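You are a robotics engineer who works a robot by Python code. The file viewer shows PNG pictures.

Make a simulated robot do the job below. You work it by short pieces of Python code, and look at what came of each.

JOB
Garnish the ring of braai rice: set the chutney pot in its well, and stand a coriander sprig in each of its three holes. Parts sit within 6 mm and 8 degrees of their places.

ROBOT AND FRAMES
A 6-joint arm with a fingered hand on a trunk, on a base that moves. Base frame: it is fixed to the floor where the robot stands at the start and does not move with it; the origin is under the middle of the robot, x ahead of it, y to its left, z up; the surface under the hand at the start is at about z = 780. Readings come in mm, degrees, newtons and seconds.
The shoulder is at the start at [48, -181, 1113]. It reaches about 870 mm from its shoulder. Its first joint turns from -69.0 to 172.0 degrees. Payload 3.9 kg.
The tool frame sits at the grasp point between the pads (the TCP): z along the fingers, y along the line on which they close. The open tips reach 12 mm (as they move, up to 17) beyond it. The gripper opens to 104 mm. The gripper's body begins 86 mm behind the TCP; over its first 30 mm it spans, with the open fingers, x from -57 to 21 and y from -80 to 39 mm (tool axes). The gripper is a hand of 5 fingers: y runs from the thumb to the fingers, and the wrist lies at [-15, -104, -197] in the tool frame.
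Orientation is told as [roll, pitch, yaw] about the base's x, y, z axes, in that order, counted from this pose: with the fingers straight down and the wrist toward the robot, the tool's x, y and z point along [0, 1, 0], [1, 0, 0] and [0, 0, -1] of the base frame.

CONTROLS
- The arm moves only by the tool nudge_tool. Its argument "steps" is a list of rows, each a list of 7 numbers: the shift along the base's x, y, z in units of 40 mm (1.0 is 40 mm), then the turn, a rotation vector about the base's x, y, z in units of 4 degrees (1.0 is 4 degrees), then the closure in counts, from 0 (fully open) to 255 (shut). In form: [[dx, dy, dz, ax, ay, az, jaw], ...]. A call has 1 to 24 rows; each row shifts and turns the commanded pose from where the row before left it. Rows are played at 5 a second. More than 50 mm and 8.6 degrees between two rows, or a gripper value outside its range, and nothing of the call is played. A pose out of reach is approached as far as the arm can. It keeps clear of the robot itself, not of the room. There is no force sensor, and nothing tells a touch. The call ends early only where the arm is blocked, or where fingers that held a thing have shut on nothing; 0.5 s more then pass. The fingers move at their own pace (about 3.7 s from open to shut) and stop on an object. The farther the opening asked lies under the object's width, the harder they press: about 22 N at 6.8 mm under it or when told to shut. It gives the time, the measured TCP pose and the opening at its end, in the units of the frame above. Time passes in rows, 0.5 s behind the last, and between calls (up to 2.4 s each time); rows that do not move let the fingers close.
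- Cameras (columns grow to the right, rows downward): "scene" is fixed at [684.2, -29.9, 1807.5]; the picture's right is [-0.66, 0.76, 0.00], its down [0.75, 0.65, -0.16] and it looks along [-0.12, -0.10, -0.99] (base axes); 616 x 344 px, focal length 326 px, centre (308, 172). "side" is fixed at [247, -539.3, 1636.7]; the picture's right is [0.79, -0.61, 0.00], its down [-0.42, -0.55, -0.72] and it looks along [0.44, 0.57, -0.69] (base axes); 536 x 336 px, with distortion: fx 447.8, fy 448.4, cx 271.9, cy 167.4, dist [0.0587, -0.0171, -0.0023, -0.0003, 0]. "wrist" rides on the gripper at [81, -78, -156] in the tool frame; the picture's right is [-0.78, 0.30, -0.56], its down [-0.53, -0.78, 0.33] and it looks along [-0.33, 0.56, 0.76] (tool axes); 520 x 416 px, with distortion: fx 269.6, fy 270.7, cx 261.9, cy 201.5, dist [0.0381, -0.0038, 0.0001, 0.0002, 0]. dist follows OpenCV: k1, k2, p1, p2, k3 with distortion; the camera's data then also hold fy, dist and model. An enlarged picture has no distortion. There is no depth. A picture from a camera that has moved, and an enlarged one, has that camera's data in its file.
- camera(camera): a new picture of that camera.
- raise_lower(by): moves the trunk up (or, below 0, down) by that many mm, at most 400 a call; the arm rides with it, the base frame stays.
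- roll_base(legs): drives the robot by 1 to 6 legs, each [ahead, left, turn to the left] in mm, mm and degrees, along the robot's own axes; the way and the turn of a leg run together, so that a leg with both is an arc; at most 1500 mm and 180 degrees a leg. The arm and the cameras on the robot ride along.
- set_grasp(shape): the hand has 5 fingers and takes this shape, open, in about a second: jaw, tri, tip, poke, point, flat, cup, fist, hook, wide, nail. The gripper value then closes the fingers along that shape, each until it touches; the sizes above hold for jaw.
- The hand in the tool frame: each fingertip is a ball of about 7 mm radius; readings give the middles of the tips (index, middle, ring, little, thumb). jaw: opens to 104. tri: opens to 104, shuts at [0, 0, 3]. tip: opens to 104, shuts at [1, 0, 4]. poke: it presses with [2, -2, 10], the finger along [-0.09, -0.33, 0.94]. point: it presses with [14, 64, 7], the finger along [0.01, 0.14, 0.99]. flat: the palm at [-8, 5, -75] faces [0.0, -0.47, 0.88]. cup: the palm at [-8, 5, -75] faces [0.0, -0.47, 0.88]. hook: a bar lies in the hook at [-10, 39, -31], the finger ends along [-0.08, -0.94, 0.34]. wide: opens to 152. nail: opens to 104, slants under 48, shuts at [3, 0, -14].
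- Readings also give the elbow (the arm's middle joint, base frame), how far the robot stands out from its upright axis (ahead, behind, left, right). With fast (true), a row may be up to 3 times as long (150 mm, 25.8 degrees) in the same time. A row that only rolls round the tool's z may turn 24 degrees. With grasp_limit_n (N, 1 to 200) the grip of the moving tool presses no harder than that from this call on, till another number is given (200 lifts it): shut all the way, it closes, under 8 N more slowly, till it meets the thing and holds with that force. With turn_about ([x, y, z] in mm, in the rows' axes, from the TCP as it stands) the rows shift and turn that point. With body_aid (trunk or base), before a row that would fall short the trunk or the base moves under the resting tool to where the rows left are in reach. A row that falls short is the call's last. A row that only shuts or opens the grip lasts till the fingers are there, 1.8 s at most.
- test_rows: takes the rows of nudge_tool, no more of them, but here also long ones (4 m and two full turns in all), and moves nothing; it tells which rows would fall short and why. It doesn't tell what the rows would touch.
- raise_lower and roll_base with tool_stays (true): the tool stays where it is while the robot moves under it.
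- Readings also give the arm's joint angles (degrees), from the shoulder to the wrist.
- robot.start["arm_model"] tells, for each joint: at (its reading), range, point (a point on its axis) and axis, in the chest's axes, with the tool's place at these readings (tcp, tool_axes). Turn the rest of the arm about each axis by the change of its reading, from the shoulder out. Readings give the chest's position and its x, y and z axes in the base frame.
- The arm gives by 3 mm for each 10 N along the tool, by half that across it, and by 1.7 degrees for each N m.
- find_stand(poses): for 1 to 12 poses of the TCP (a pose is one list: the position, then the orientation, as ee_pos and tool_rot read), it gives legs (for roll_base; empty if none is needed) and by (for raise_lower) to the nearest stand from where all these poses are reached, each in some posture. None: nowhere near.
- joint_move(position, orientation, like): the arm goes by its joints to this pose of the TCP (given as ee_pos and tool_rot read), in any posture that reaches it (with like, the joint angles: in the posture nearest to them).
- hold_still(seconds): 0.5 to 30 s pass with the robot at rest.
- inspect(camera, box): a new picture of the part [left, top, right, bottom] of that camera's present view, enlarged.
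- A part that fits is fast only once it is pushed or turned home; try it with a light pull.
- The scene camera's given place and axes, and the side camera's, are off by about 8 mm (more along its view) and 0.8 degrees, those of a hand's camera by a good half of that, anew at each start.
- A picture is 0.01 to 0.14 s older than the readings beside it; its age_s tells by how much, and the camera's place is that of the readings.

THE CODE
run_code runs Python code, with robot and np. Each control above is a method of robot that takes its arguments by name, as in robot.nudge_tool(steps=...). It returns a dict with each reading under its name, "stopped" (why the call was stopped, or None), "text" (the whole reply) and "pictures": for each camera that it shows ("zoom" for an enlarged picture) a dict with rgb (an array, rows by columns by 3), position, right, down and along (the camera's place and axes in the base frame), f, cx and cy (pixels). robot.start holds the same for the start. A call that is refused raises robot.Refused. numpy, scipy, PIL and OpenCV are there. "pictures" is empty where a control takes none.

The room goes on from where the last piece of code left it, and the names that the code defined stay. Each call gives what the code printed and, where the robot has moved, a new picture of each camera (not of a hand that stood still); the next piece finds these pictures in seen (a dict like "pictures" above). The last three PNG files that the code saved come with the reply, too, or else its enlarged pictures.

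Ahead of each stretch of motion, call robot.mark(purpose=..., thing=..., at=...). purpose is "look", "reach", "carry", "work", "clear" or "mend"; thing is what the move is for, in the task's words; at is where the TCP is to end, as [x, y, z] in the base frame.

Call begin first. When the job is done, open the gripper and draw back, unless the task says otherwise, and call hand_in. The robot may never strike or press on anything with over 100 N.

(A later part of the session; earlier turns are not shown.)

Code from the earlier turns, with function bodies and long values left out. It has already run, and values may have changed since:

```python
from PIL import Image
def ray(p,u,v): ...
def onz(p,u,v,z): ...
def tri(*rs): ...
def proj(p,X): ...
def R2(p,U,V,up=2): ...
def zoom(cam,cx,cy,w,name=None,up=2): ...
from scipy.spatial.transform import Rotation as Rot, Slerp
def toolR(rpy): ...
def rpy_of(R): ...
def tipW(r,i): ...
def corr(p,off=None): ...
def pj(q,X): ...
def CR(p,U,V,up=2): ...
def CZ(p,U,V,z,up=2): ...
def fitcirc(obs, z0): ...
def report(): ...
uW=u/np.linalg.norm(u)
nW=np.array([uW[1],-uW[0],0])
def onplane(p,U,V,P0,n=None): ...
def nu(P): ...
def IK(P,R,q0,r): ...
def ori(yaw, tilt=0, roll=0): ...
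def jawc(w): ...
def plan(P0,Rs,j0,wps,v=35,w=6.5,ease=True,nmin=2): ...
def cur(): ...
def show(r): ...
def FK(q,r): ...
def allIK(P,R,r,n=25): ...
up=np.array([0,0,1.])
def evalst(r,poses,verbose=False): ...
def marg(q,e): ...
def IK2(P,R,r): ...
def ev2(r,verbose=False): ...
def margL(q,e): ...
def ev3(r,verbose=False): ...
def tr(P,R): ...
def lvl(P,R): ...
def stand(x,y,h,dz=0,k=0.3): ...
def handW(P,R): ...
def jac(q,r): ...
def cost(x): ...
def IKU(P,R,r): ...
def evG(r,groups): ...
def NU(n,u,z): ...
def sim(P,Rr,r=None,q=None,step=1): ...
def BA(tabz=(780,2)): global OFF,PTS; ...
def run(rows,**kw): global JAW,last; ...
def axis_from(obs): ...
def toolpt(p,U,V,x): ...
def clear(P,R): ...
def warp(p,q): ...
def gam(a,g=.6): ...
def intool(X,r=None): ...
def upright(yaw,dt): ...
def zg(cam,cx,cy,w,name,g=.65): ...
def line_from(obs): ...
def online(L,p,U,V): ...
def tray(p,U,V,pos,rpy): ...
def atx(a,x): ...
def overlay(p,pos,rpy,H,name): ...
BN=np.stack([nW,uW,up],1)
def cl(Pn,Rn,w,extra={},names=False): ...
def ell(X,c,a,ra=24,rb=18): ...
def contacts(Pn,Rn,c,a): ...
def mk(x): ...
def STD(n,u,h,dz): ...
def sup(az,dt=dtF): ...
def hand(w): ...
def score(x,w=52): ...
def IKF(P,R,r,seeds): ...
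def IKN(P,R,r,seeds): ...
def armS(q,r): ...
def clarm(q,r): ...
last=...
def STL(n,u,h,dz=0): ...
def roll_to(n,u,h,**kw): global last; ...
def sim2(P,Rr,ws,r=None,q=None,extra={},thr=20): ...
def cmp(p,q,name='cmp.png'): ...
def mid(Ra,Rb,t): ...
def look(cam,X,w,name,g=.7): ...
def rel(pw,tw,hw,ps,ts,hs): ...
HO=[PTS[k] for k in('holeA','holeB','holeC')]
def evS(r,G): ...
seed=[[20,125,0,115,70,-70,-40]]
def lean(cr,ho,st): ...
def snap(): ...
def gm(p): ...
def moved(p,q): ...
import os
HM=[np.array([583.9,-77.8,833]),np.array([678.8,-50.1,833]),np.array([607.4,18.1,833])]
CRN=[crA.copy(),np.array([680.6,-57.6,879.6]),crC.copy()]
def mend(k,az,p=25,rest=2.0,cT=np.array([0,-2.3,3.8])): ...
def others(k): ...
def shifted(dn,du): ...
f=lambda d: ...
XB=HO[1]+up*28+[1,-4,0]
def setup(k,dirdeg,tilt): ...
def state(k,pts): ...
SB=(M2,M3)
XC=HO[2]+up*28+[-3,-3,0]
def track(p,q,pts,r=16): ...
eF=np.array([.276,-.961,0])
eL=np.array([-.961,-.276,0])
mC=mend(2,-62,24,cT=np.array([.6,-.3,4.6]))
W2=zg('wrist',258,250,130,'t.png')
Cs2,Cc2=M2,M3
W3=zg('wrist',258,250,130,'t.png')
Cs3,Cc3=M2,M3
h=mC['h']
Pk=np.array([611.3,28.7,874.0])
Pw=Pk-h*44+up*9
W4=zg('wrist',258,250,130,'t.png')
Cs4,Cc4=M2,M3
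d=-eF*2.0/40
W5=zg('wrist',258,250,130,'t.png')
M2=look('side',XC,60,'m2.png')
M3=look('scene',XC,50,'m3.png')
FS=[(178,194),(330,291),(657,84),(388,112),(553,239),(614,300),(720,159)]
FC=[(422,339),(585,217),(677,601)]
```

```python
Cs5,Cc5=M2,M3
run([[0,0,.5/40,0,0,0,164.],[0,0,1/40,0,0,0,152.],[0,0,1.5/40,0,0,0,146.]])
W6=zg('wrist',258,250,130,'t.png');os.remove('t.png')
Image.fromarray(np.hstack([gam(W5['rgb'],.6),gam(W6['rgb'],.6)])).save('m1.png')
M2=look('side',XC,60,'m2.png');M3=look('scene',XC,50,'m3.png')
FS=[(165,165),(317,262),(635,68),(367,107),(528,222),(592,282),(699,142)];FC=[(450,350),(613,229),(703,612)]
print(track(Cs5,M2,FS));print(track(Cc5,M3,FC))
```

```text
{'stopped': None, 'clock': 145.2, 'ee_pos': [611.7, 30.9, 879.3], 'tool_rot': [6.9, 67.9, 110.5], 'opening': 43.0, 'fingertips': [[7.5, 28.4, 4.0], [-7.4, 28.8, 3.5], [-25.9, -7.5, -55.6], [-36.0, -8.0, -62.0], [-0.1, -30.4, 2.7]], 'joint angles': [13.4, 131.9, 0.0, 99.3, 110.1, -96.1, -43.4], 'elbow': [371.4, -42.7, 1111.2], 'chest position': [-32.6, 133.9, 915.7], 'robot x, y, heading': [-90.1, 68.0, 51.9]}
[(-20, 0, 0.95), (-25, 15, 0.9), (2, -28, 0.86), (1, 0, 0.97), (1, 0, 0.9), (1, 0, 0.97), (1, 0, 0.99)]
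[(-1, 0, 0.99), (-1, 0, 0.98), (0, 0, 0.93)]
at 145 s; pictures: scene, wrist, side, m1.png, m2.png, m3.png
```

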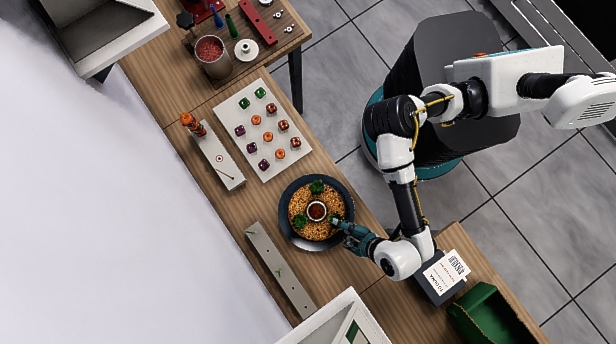

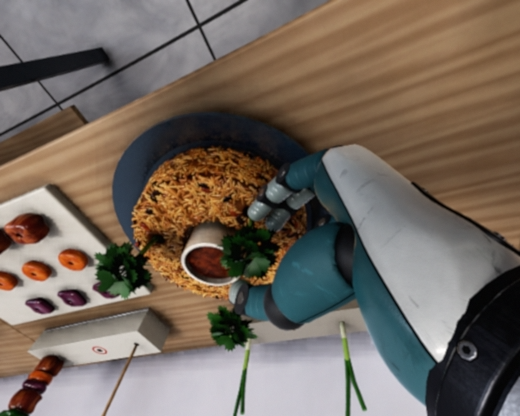

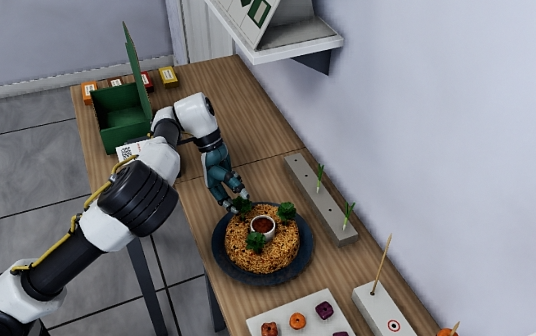

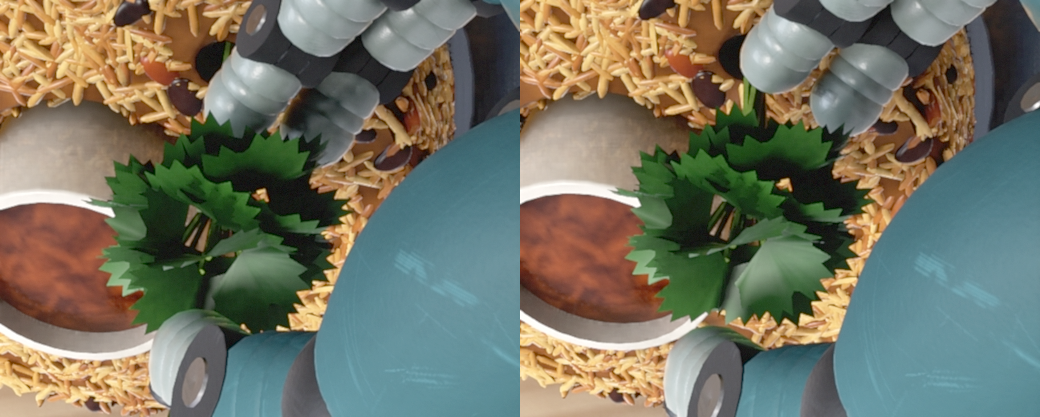

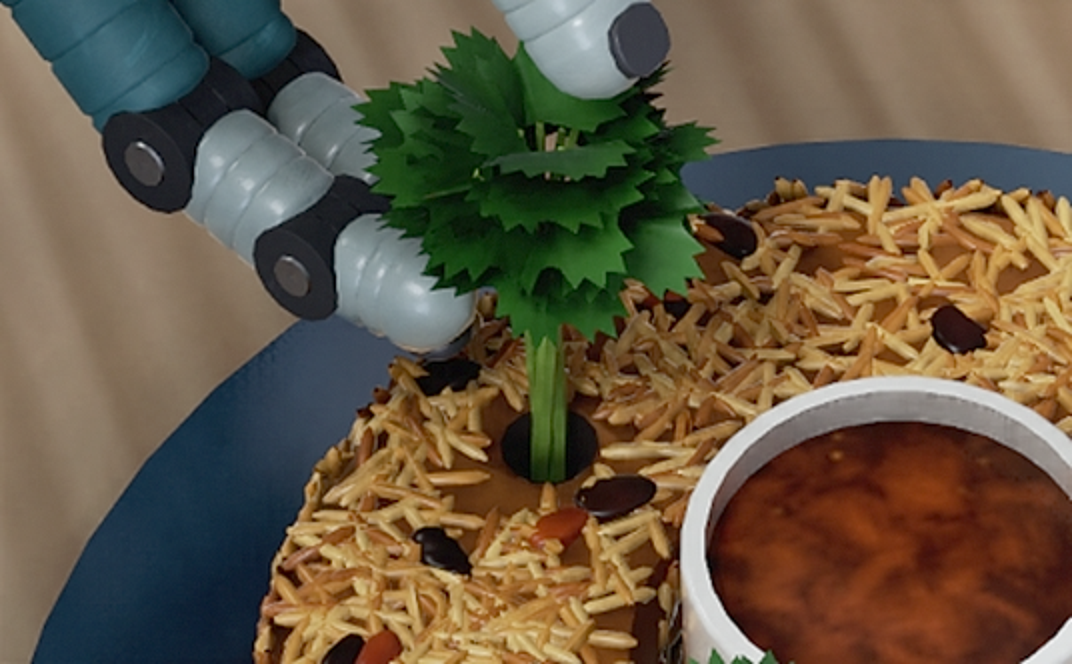

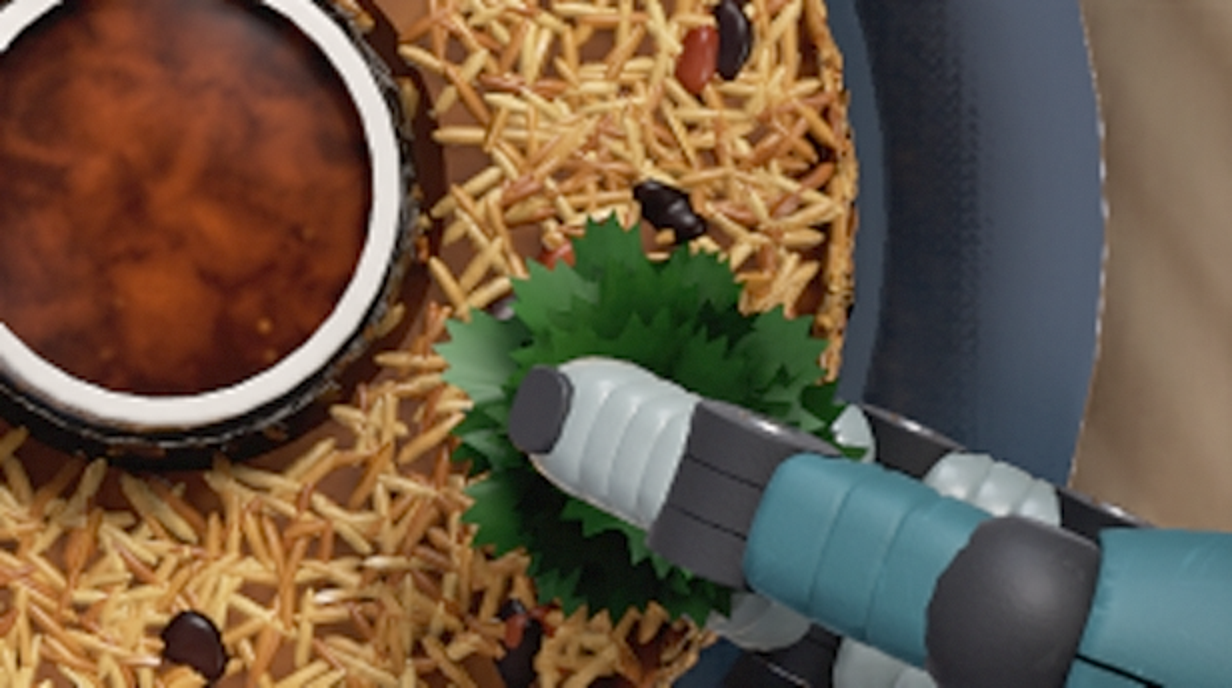

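```python
SC=(M2,M3);CRN[2]=HM[2]-eF*4.1-eL*3.5+up*46.7
cTA=np.array([0,-.3,4.2])
for az in (-10,0,10,20):
  for p in (24,28):
    m=mend(0,az,p,rest=-3,cT=cTA);print(az,p,'mid',f(cl(nu(m['Pg']-m['ap']*15),BN.T@m['Rg'],42,others(0),True)),'grasp',f(cl(nu(m['Pg']),BN.T@m['Rg'],42,others(0),True)),'open',f(cl(nu(m['Pu']),BN.T@m['Ru'],43,others(0),True)))
for dn,du in ((0,-200),(-50,-200),(0,-230),(-50,-230),(0,-260),(-50,-260),(0,-300),(-50,-300)):
    r=shifted(dn,du);o=[]
    for az in (-10,0,10,20):
        m=mend(0,az,27,rest=-3,cT=cTA);o.append((az,[IKN(P,R,r,seed)[0] for P,R in ((m['Pg']-m['ap']*44,m['Rg']),(m['Pg'],m['Rg']),(m['Pu'],m['Ru']),(m['Pu']-m['h']*50+up*5,m['Ru']))]))
    print(dn,du,o)
p=dict(robot.camera(camera='scene')['pictures']['scene'],cam='scene')
for nm,uv,z in (('right table corner',(312,35),780),('its root',(272,66),780),('leg foot',(299,112),0),('cab',(505,3),0),('cab2',(560,60),0),('base front',(363,140),150)): print(nm,nu(onz(corr(p),*uv,z)).round())
print(last['stands out'])
```

```text
-10 24 mid {'ring': -1.9} grasp {'ring': -1.7} open {'ring': 3.6, 'pot': 15.9}
-10 28 mid {'ring': -0.3} grasp {'ring': 1.1} open {'ring': 5.7, 'pot': 16.9}
0 24 mid {'ring': -2.7} grasp {'ring': -2.4} open {'ring': 3.8, 'pot': 18.5}
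0 28 mid {'ring': -1.1} grasp {'ring': 0.3} open {'ring': 5.9, 'pot': 19.8}
10 24 mid {'ring': -2.9} grasp {'ring': -2.6} open {'ring': 4.0}
10 28 mid {'ring': -0.5} grasp {'ring': 0.6} open {'ring': 6.0}
20 24 mid {'ring': -0.8} grasp {'ring': -1.3} open {'ring': 4.1}
20 28 mid {'ring': 2.0} grasp {'ring': 0.2} open {'ring': 6.2}
0 -200 [(-10, [11.6, 18.3, 16.2, 8.5]), (0, [4.8, 6.4, 24.8, 19.3]), (10, [-27.9, -22.3, 19.7, 8.4]), (20, [-50.9, -39.5, -13.1, -25.9])]
-50 -200 [(-10, [20.0, 27.6, 16.7, 12.7]), (0, [3.9, 13.6, 23.9, 23.7]), (10, [-30.0, -19.4, 31.7, 14.5]), (20, [-52.6, -36.0, 13.2, -22.5])]
0 -230 [(-10, [9.2, 16.9, 7.1, -11.2]), (0, [10.6, 18.2, 13.6, 8.5]), (10, [3.9, 12.7, 21.8, 19.1]), (20, [-28.3, -17.3, 25.3, 7.5])]
-50 -230 [(-10, [15.4, 19.4, 8.8, 4.3]), (0, [18.9, 27.4, 14.5, 12.8]), (10, [2.1, 19.5, 21.3, 24.3]), (20, [-30.4, -14.4, 29.1, 14.7])]
0 -260 [(-10, [-12.1, 6.6, -11.1, -33.2]), (0, [9.7, 14.5, 4.8, -11.7]), (10, [10.4, 18.8, 11.2, 9.2]), (20, [3.0, 16.9, 18.8, 20.0])]
-50 -260 [(-10, [5.6, 10.1, 2.2, -19.0]), (0, [16.0, 17.4, 6.9, 4.3]), (10, [18.8, 26.3, 12.4, 13.3]), (20, [1.1, 24.9, 18.5, 24.5])]
0 -300 [(-10, [-39.8, -22.0, -41.7, -62.5]), (0, [-17.9, 1.9, -25.2, -40.3]), (10, [7.3, 9.3, 0.4, -17.5]), (20, [12.4, 17.9, 6.1, 6.6])]
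-50 -300 [(-10, [-24.1, 0.1, -32.8, -49.5]), (0, [3.2, 5.7, -16.1, -26.7]), (10, [13.3, 12.4, 2.8, 2.1]), (20, [20.8, 19.9, 7.6, 10.5])]
right table corner [ 276. -385.  780.]
its root [ 452. -370.  780.]
leg foot [ 322. -426.    0.]
cab [-1121.  -273.     0.]
cab2 [-1143.   204.     0.]
base front [164. -61. 150.]
[558.0, 314.0, 295.0, 599.0]
at 145 s; pictures: none, as the robot has not moved
```

```python
mA=mend(0,0,28,rest=-3,cT=cTA);Pc,Rc=cur();h=mC['h'];print(nu(mA['Pg']))
SH=-35*nW-215*uW
PT=mA['Pg']-nW*78+up*14-SH
rows,P_,R_=plan(Pc,Rc,146,[(Pc-h*18+up*1.2,Rc,146,10),(Pc-h*42+up*3.5,mid(Rc,mA['Rg'],.04),146,14),(NU(545,238,889),mid(Rc,mA['Rg'],.4),146,20),(PT,mA['Rg'],154,22)])
ALL={'ABC'[j]:(nu(CRN[j]),25) for j in range(3)}
sim2(P_,R_,43,extra=ALL,thr=25)
print(robot.test_rows(steps=rows)['text'][:22])
for s in np.linspace(0,1,6): print(nu(PT+SH*s).round(),cl(nu(PT+SH*s),BN.T@mA['Rg'],42,ALL,True))
```

```text
[572.57  60.97 879.5 ]
[586. 177. 879.] [ 12 131  98 110 -96 -44] 0.0 0.73 {'ring': (1.8, 'mid1'), 'C': (-5.3, 'th0')}
[584. 181. 880.] [ 12 132  98 111 -95 -44] 0.0 0.75 {'ring': (4.7, 'mid1'), 'C': (-5.8, 'th0')}
[580. 190. 880.] [ 10 135  98 113 -93 -44] 0.0 0.79 {'ring': (10.2, 'mid0'), 'C': (-4.2, 'th0')}
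[574. 201. 881.] [  9 138  98 115 -91 -44] 0.0 0.82 {'ring': (17.9, 'mid0'), 'C': (2.4, 'th0')}
[567. 213. 883.] [  8 140  98 117 -89 -45] 0.0 0.85 {'C': (13.0, 'th0')}
[560. 222. 884.] [ 10 141 103 115 -87 -46] 0.0 0.8 {'C': (22.3, 'th0')}
[553. 228. 886.] [ 13 141 108 113 -85 -48] 0.0 0.73 {}
[547. 234. 888.] [ 16 141 113 110 -83 -50] 0.0 0.66 {}
[544. 241. 889.] [ 19 140 117 107 -81 -52] 0.0 0.6 {}
[540. 248. 891.] [ 22 139 120 104 -80 -55] 0.0 0.53 {}
[537. 254. 892.] [ 24 137 124 101 -79 -58] 0.0 0.48 {}
[534. 261. 892.] [ 28 134 127  97 -79 -61] 0.0 0.42 {}
[532. 267. 893.] [ 31 129 130  93 -80 -65] 0.0 0.36 {}
[530. 274. 893.] [ 34 124 132  89 -82 -69] 0.0 0.31 {}
[530. 276. 894.] [ 36 121 133  87 -84 -71] 0.0 0.28 {}
every row is in reach

[530. 276. 894.] {}
[523. 233. 894.] {}
[516. 190. 894.] {}
[509. 147. 894.] {}
[502. 104. 894.] {}
[495.  61. 894.] {}
at 145 s; pictures: scene, wrist, side
```

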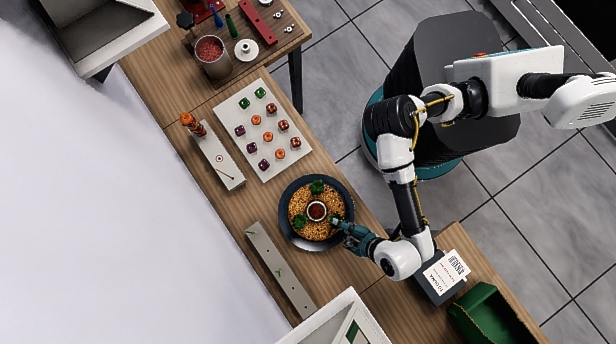

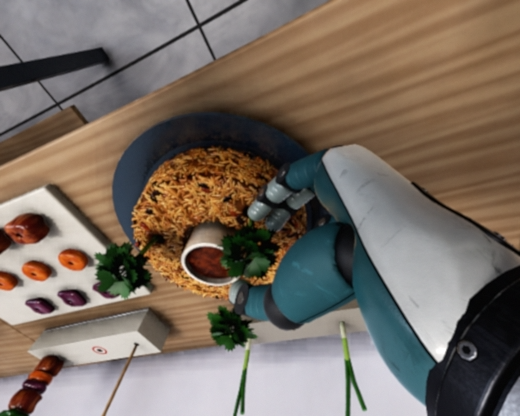

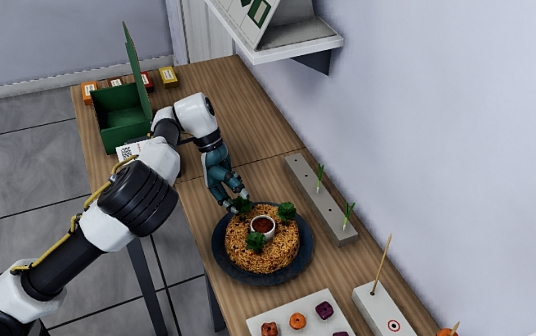

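```python
robot.mark(purpose="clear",thing="coriander sprig in the left hole",at=[float(x) for x in PT])
rows,P_,R_=plan(Pc,Rc,146,[(Pc-h*18+up*1.8,Rc,146,10),(Pc-h*42+up*4,mid(Rc,mA['Rg'],.04),146,14),(NU(545,238,889),mid(Rc,mA['Rg'],.4),146,20),(PT,mA['Rg'],155,22)])
run(rows)
print('B moved',moved(SB[0],look('side',XB,60,'m2.png')))
M2=look('side',XC,60,'m2.png');M3=look('scene',XC,50,'m3.png')
print(track(SC[0],M2,FS[3:]));print(track(SC[1],M3,FC));SC=(M2,M3)
```

```text
{'stopped': None, 'clock': 148.5, 'ee_pos': [579.1, 141.6, 893.9], 'tool_rot': [-11.0, 70.0, 156.1], 'opening': 40.4, 'fingertips': [[7.2, 28.0, 4.2], [-7.9, 27.1, 4.1], [-25.9, -7.5, -55.6], [-36.0, -8.0, -62.0], [0.7, -28.8, 2.8]], 'joint angles': [36.5, 123.3, 0.0, 133.5, 88.9, -82.3, -70.7], 'elbow': [343.8, -120.3, 1080.7], 'chest position': [-33.1, 133.7, 915.7], 'robot x, y, heading': [-90.1, 68.0, 51.9]}
B moved ([-0.11, 0.11], -0.2, 0.978)
[(0, 0, 0.97), (0, 0, 0.95), (0, 0, 0.98), (0, 0, 0.98)]
[(0, 0, 0.97), (0, 0, 0.99), (-1, -3, 0.74)]
at 149 s; pictures: scene, wrist, side, m2.png, m3.png
```

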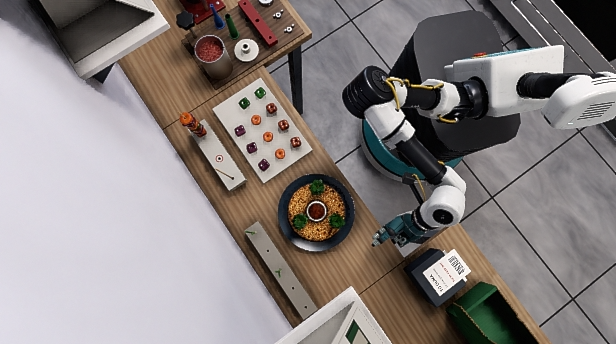

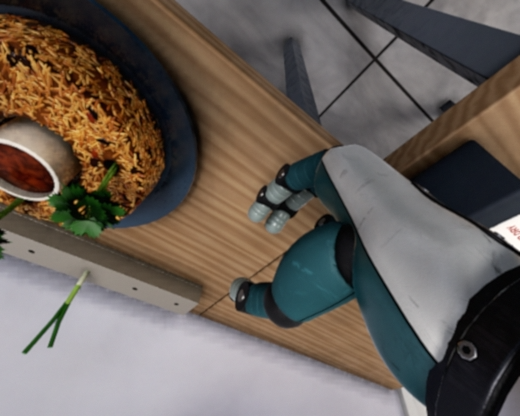

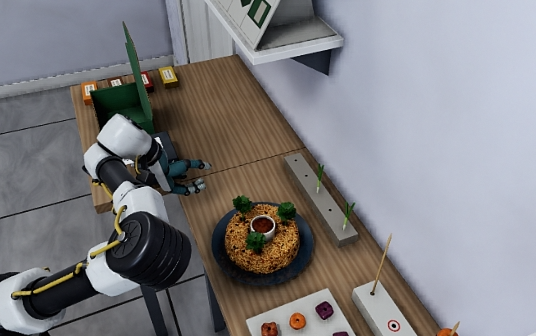

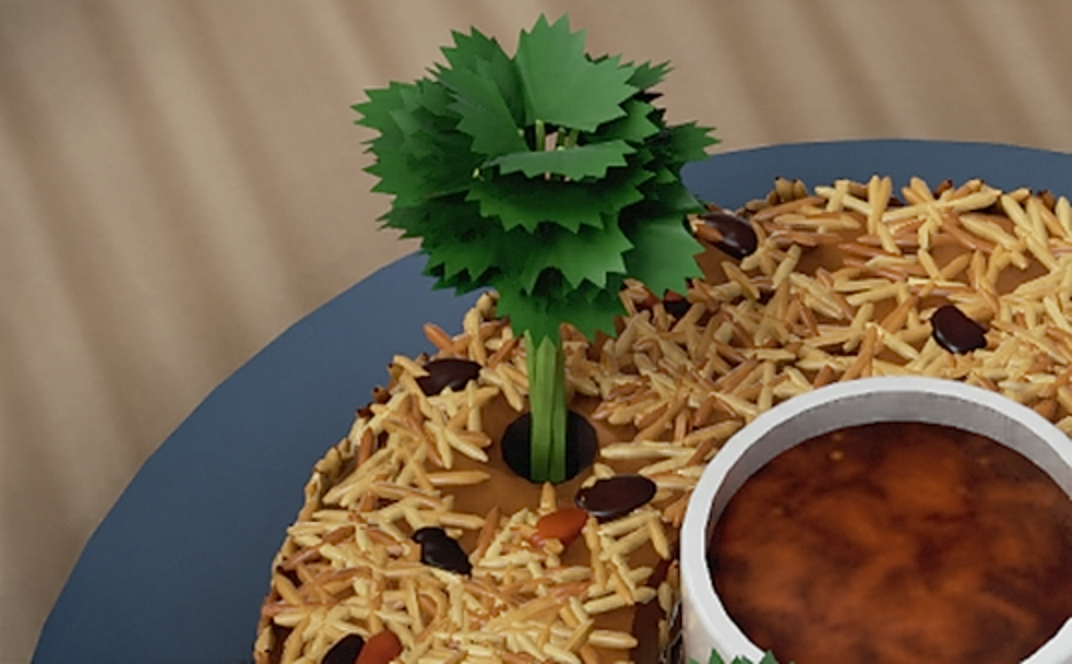

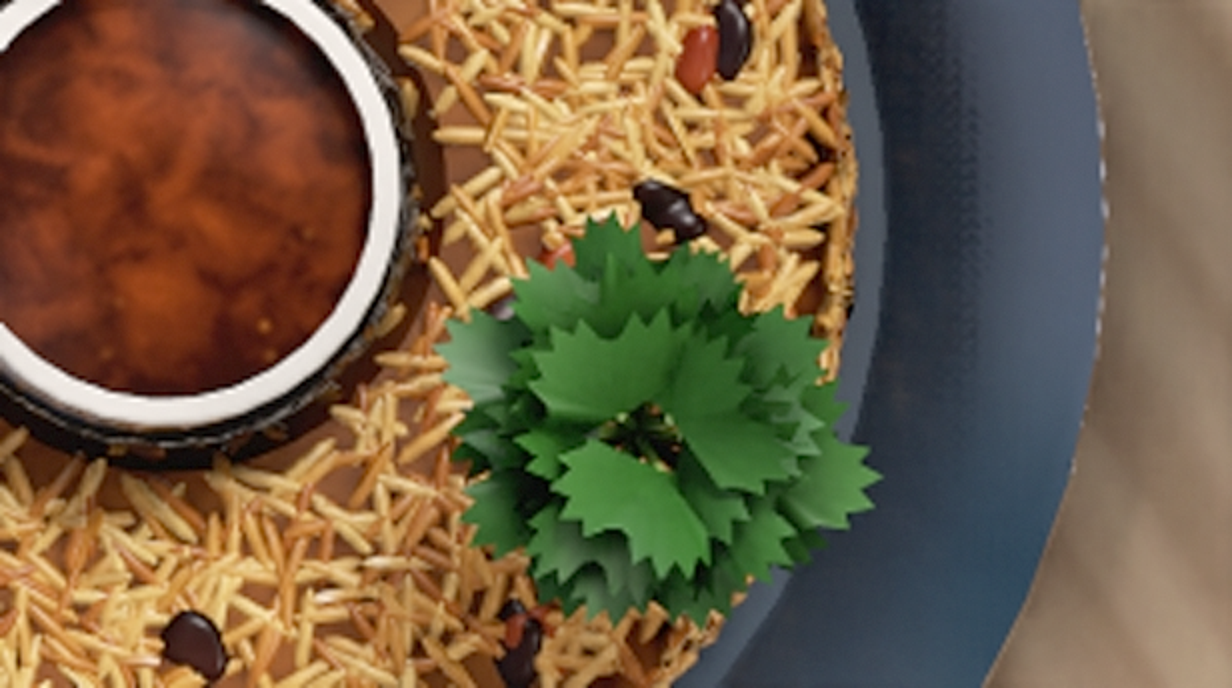

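```python
robot.mark(purpose="mend",thing="leaning coriander sprig in the near hole",at=[float(x) for x in mA['Pu']])
b=nu([*last['robot x, y, heading'][:2],0])
roll_to(b[0]-35,b[1]-215,last['robot x, y, heading'][2])
Pc,Rc=cur();print(nu(Pc),np.degrees(Rot.from_matrix(Rc@mA['Rg'].T).as_rotvec()))
XA=HO[0]+up*28+[-4,0,0]
M1=look('wrist',XA,120,'m1.png');M2=look('side',XA,60,'m2.png');M3=look('scene',XA,50,'m3.png')
for p in (M1,M2,M3): print([(pj(corr(p),X_)*2).round().tolist() for X_ in (HM[0],HM[0]+up*46,CRN[0])])
```

```text
{'stopped': None, 'clock': 150.6, 'ee_pos': [495.3, -61.8, 894.7], 'tool_rot': [-11.1, 69.6, 155.8], 'opening': 40.4, 'fingertips': [[7.2, 28.0, 4.2], [-7.9, 27.1, 4.1], [-25.9, -7.5, -55.6], [-36.0, -8.0, -62.0], [0.7, -28.8, 2.8]], 'joint angles': [36.5, 123.3, 0.0, 133.4, 89.1, -82.2, -70.9], 'elbow': [256.3, -326.9, 1084.1], 'chest position': [-117.2, -65.5, 916.1], 'robot x, y, heading': [-173.7, -132.5, 51.8]}
base [-136.78 -170.35    0.  ]
[495.64  58.99 894.7 ] [ 0.47  0.3  -0.11]
[[551.0, 247.0], [476.0, 580.0], [489.0, 527.0]]
[[565.0, 450.0], [563.0, 223.0], [506.0, 272.0]]
[[585.0, 397.0], [596.0, 355.0], [640.0, 286.0]]
at 151 s; pictures: scene, wrist, side, m1.png, m2.png, m3.png
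```

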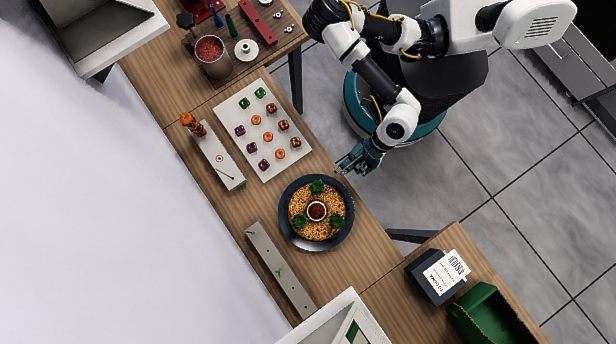

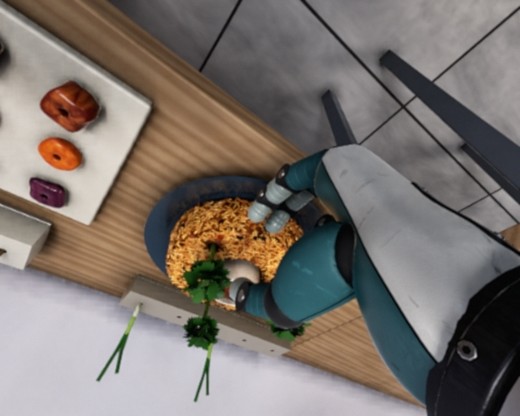

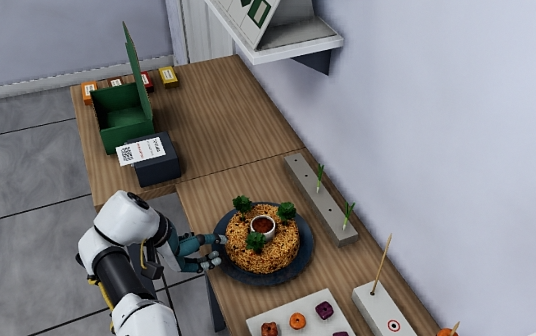

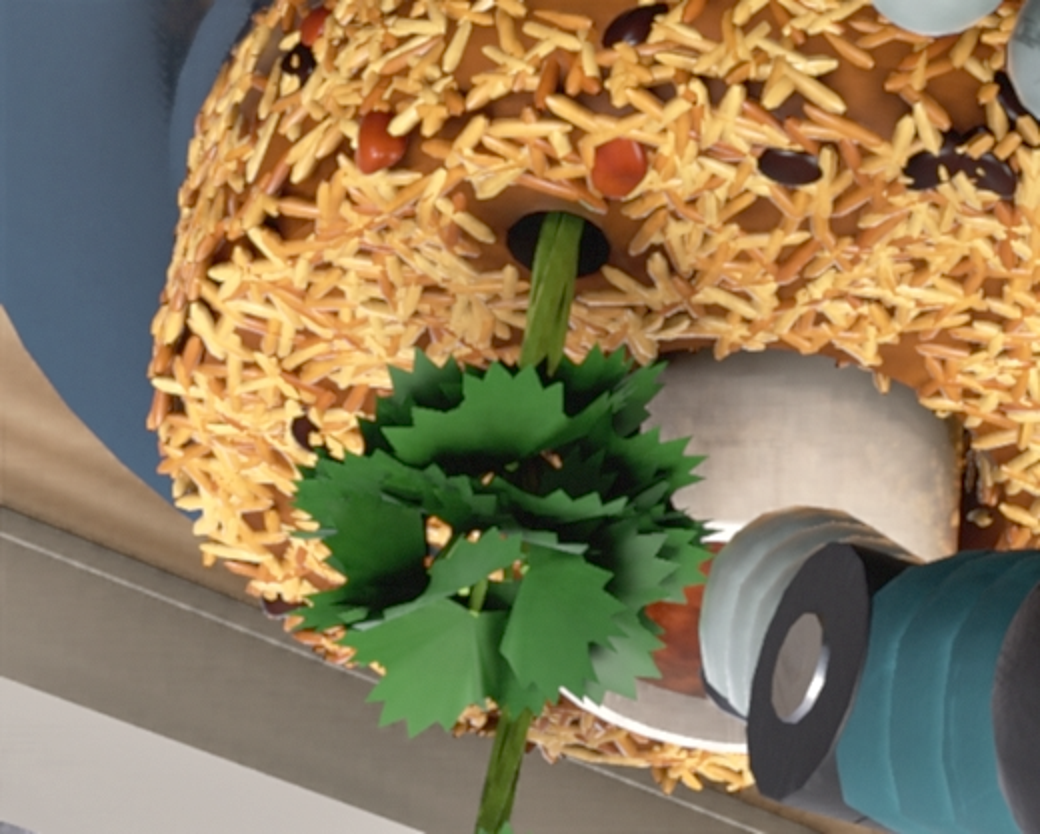

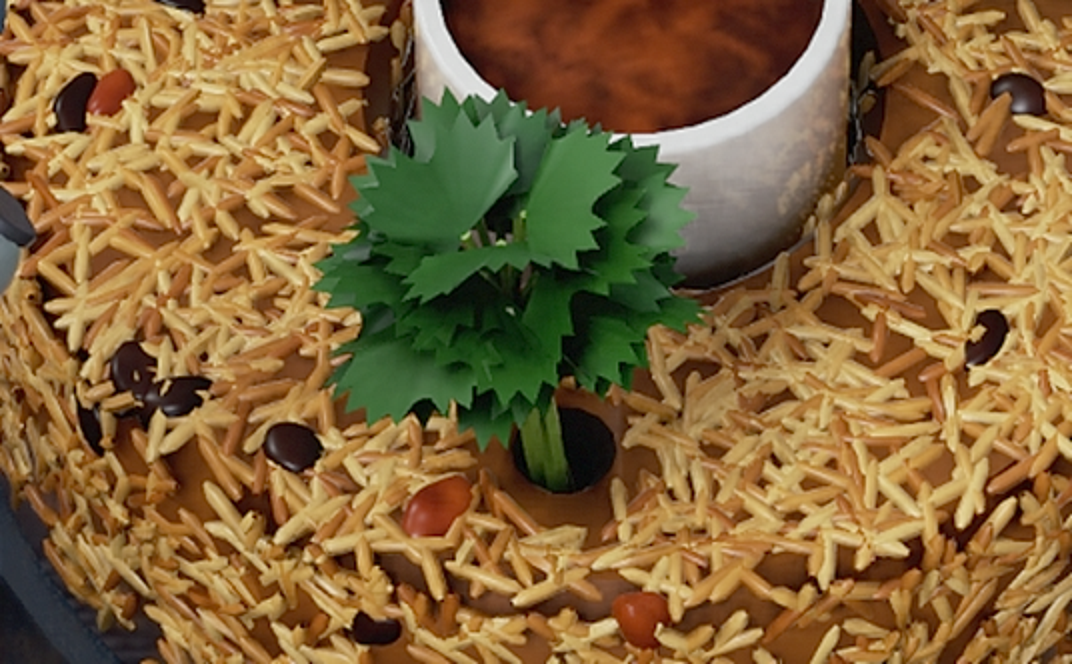

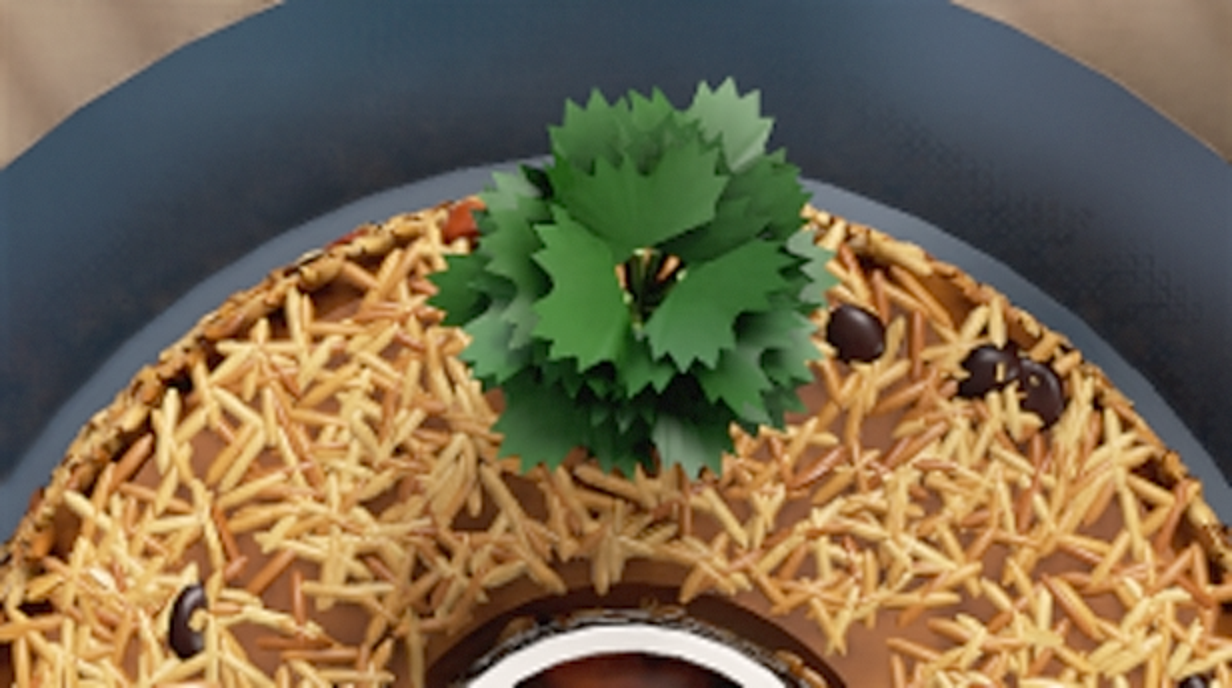

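```python
As0,Ac0=M2,M3
o,d=CR(M1,558,244);e1=(HM[0]-o)-d*((HM[0]-o)@d);o,d=CR(M1,503,533);e2=(CRN[0]-o)-d*((CRN[0]-o)@d);print(e1,e2)
Pest=Pc+(e1+e2)/2*.7;G=mA['Pg']+up*.4
rows,P_,R_=plan(Pest,Rc,155,[(G-nW*44+up*1,mA['Rg'],155,20),(G-nW*22-up*.5,mA['Rg'],155,14),(G,mA['Rg'],155,12)])
sim2(P_,R_,41,extra=dict(others(0),A=(nu(CRN[0]),15)),thr=25)
assert robot.test_rows(steps=rows)['text'].startswith('every')
run(rows)
Pc,Rc=cur();print(Pc-G,intool(CRN[0]))
M1=look('wrist',XA,150,'m1.png');M2=look('side',XA,60,'m2.png');M3=look('scene',XA,50,'m3.png')
for p in (M1,M2,M3): print([(pj(corr(p),X_)*2).round().tolist() for X_ in (HM[0],CRN[0])])
```

```text
[ 0.42 -0.65  0.39] [ 0.09 -1.54 -0.29]
[496.  58. 895.] [ 37 120 133  87 -85 -72] 0.0 0.27 {}
[505.  59. 890.] [ 37 117 132  85 -86 -73] 0.0 0.27 {}
[521.  61. 883.] [ 35 114 130  82 -88 -75] 0.0 0.27 {'ring': (21.6, 'mid0')}
[535.  61. 880.] [ 35 112 127  80 -88 -77] 0.0 0.28 {'ring': (12.0, 'mid0h'), 'A': (17.7, 'th0')}
[547.  61. 879.] [ 34 111 125  79 -88 -79] 0.0 0.29 {'ring': (4.9, 'mid1'), 'A': (9.4, 'th0')}
[558.  61. 879.] [ 33 111 123  79 -87 -80] 0.0 0.3 {'ring': (1.4, 'mid1'), 'A': (5.1, 'th0')}
[569.  61. 880.] [ 33 111 121  78 -86 -82] 0.0 0.32 {'ring': (1.2, 'mid1h'), 'A': (5.0, 'th0')}
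[573.  61. 880.] [ 32 111 121  78 -86 -82] 0.0 0.33 {'ring': (1.0, 'mid1h'), 'A': (6.0, 'idx0')}
{'stopped': None, 'clock': 152.4, 'ee_pos': [569.8, -76.5, 880.0], 'tool_rot': [-10.2, 70.2, 156.5], 'opening': 40.4, 'fingertips': [[7.2, 28.0, 4.2], [-7.9, 27.1, 4.1], [-25.9, -7.5, -55.6], [-36.0, -8.0, -62.0], [0.7, -28.8, 2.8]], 'joint angles': [31.5, 114.4, 0.0, 121.3, 80.1, -83.7, -80.8], 'elbow': [290.1, -323.3, 1040.7], 'chest position': [-116.7, -65.1, 916.0], 'robot x, y, heading': [-173.7, -132.4, 51.8]}
[-0.65  1.86  0.1 ] [ 1.66 -0.28  5.35]
[[524.0, 271.0], [513.0, 513.0]]
[[565.0, 450.0], [506.0, 272.0]]
[[585.0, 397.0], [640.0, 286.0]]
at 152 s; pictures: scene, wrist, side, m1.png, m2.png, m3.png
```

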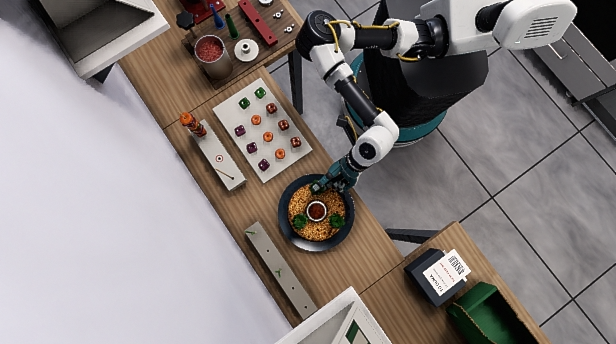

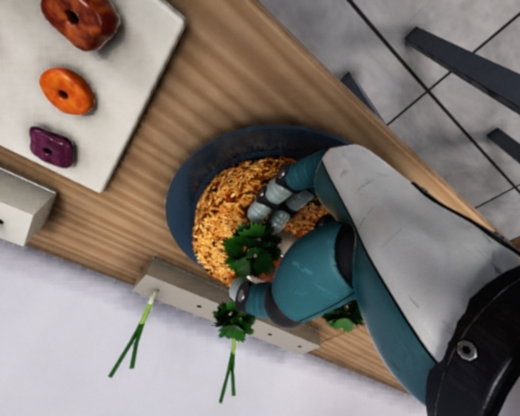

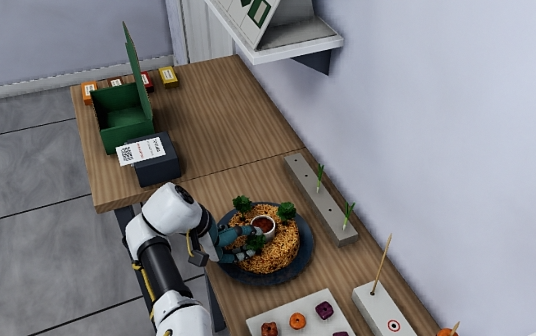

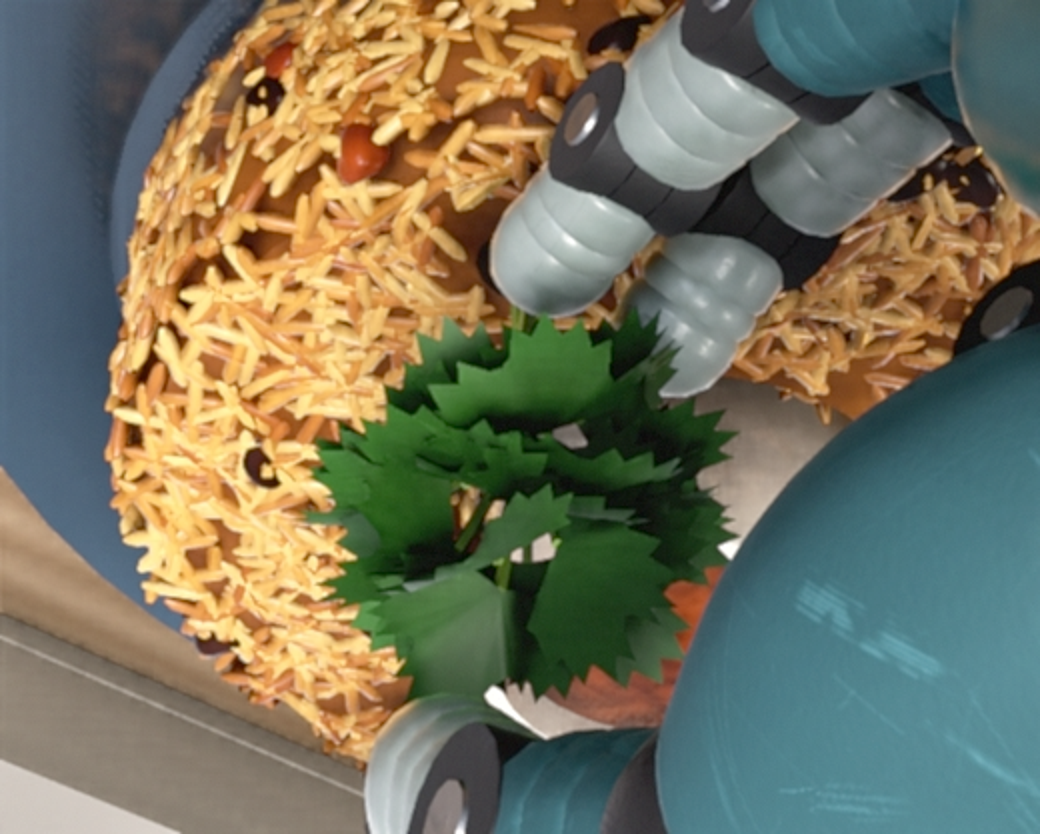

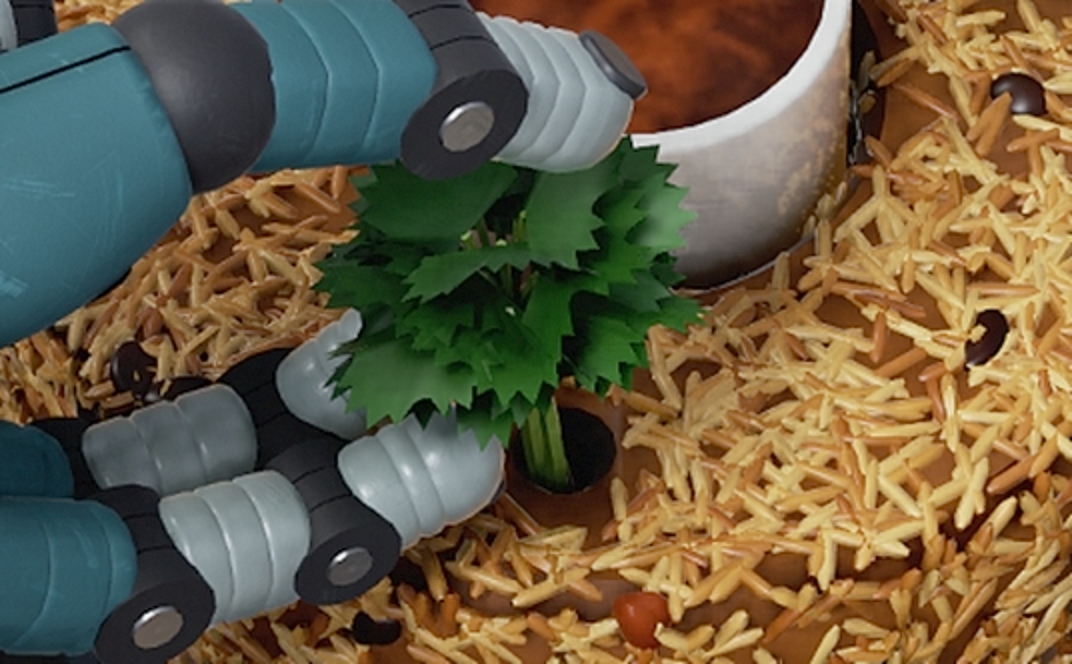

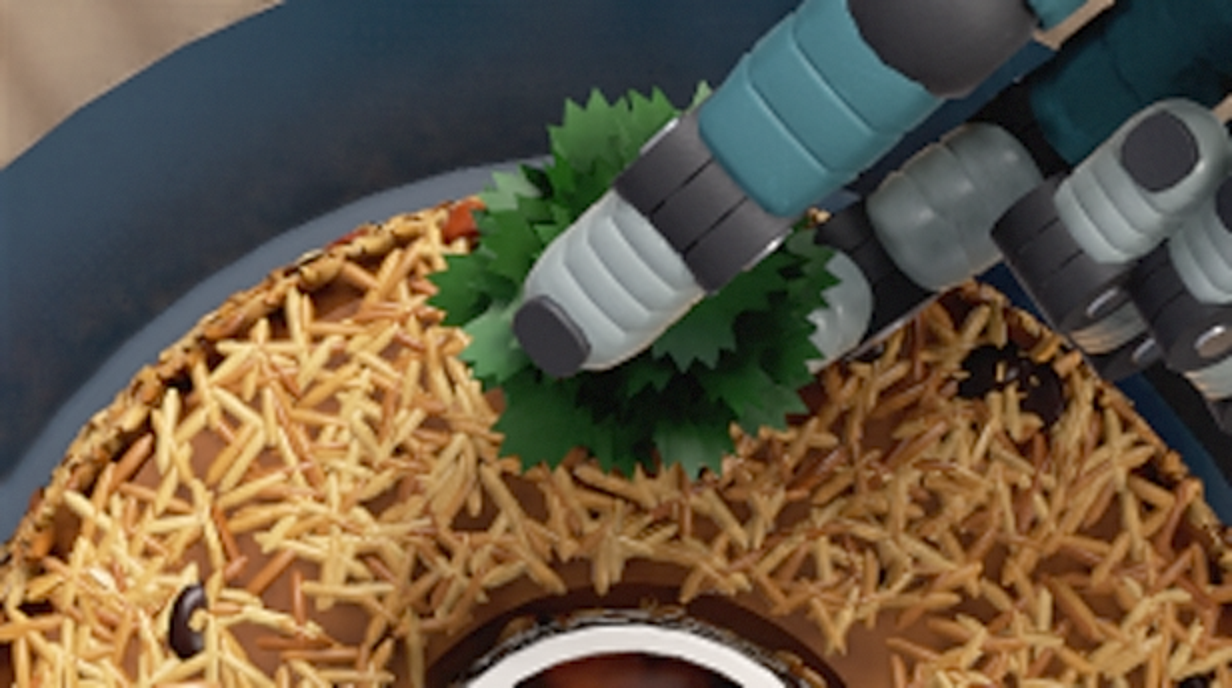

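```python
As0,Ac0=M2,M3
run([[0]*6+[255.]]*2,grasp_limit_n=4)
W1=zg('wrist',258,250,130,'m1.png');M2=look('side',XA,60,'m2.png');M3=look('scene',XA,50,'m3.png')
FS=[(330,280),(690,312),(490,430),(680,215),(600,380),(548,470)];FC=[(442,295),(595,105),(520,455),(700,462),(795,405)]
print(track(As0,M2,FS));print(track(Ac0,M3,FC))
```

```text
{'stopped': None, 'clock': 154.0, 'ee_pos': [570.0, -76.5, 880.1], 'tool_rot': [-10.3, 70.2, 156.6], 'opening': 25.2, 'fingertips': [[9.6, 17.4, 5.1], [-9.4, 20.8, 4.3], [-24.4, -7.1, -60.5], [-36.3, -7.6, -65.6], [-0.7, -22.7, 2.7]], 'joint angles': [31.5, 114.3, 0.0, 121.4, 79.9, -83.7, -80.8], 'elbow': [290.1, -323.3, 1040.7], 'chest position': [-116.7, -65.2, 916.0], 'robot x, y, heading': [-173.7, -132.4, 51.8]}
[(1, -11, 0.57), (3, -1, 0.63), (-4, -2, 0.95), (7, 9, 0.73), (-2, 4, 0.9), (-1, 0, 0.91)]
[(-6, -13, 0.94), (2, -6, 0.97), (-18, -8, 0.89), (-21, 5, 0.62), (-11, 3, 0.85)]
at 154 s; pictures: scene, wrist, side, m1.png, m2.png, m3.png
```

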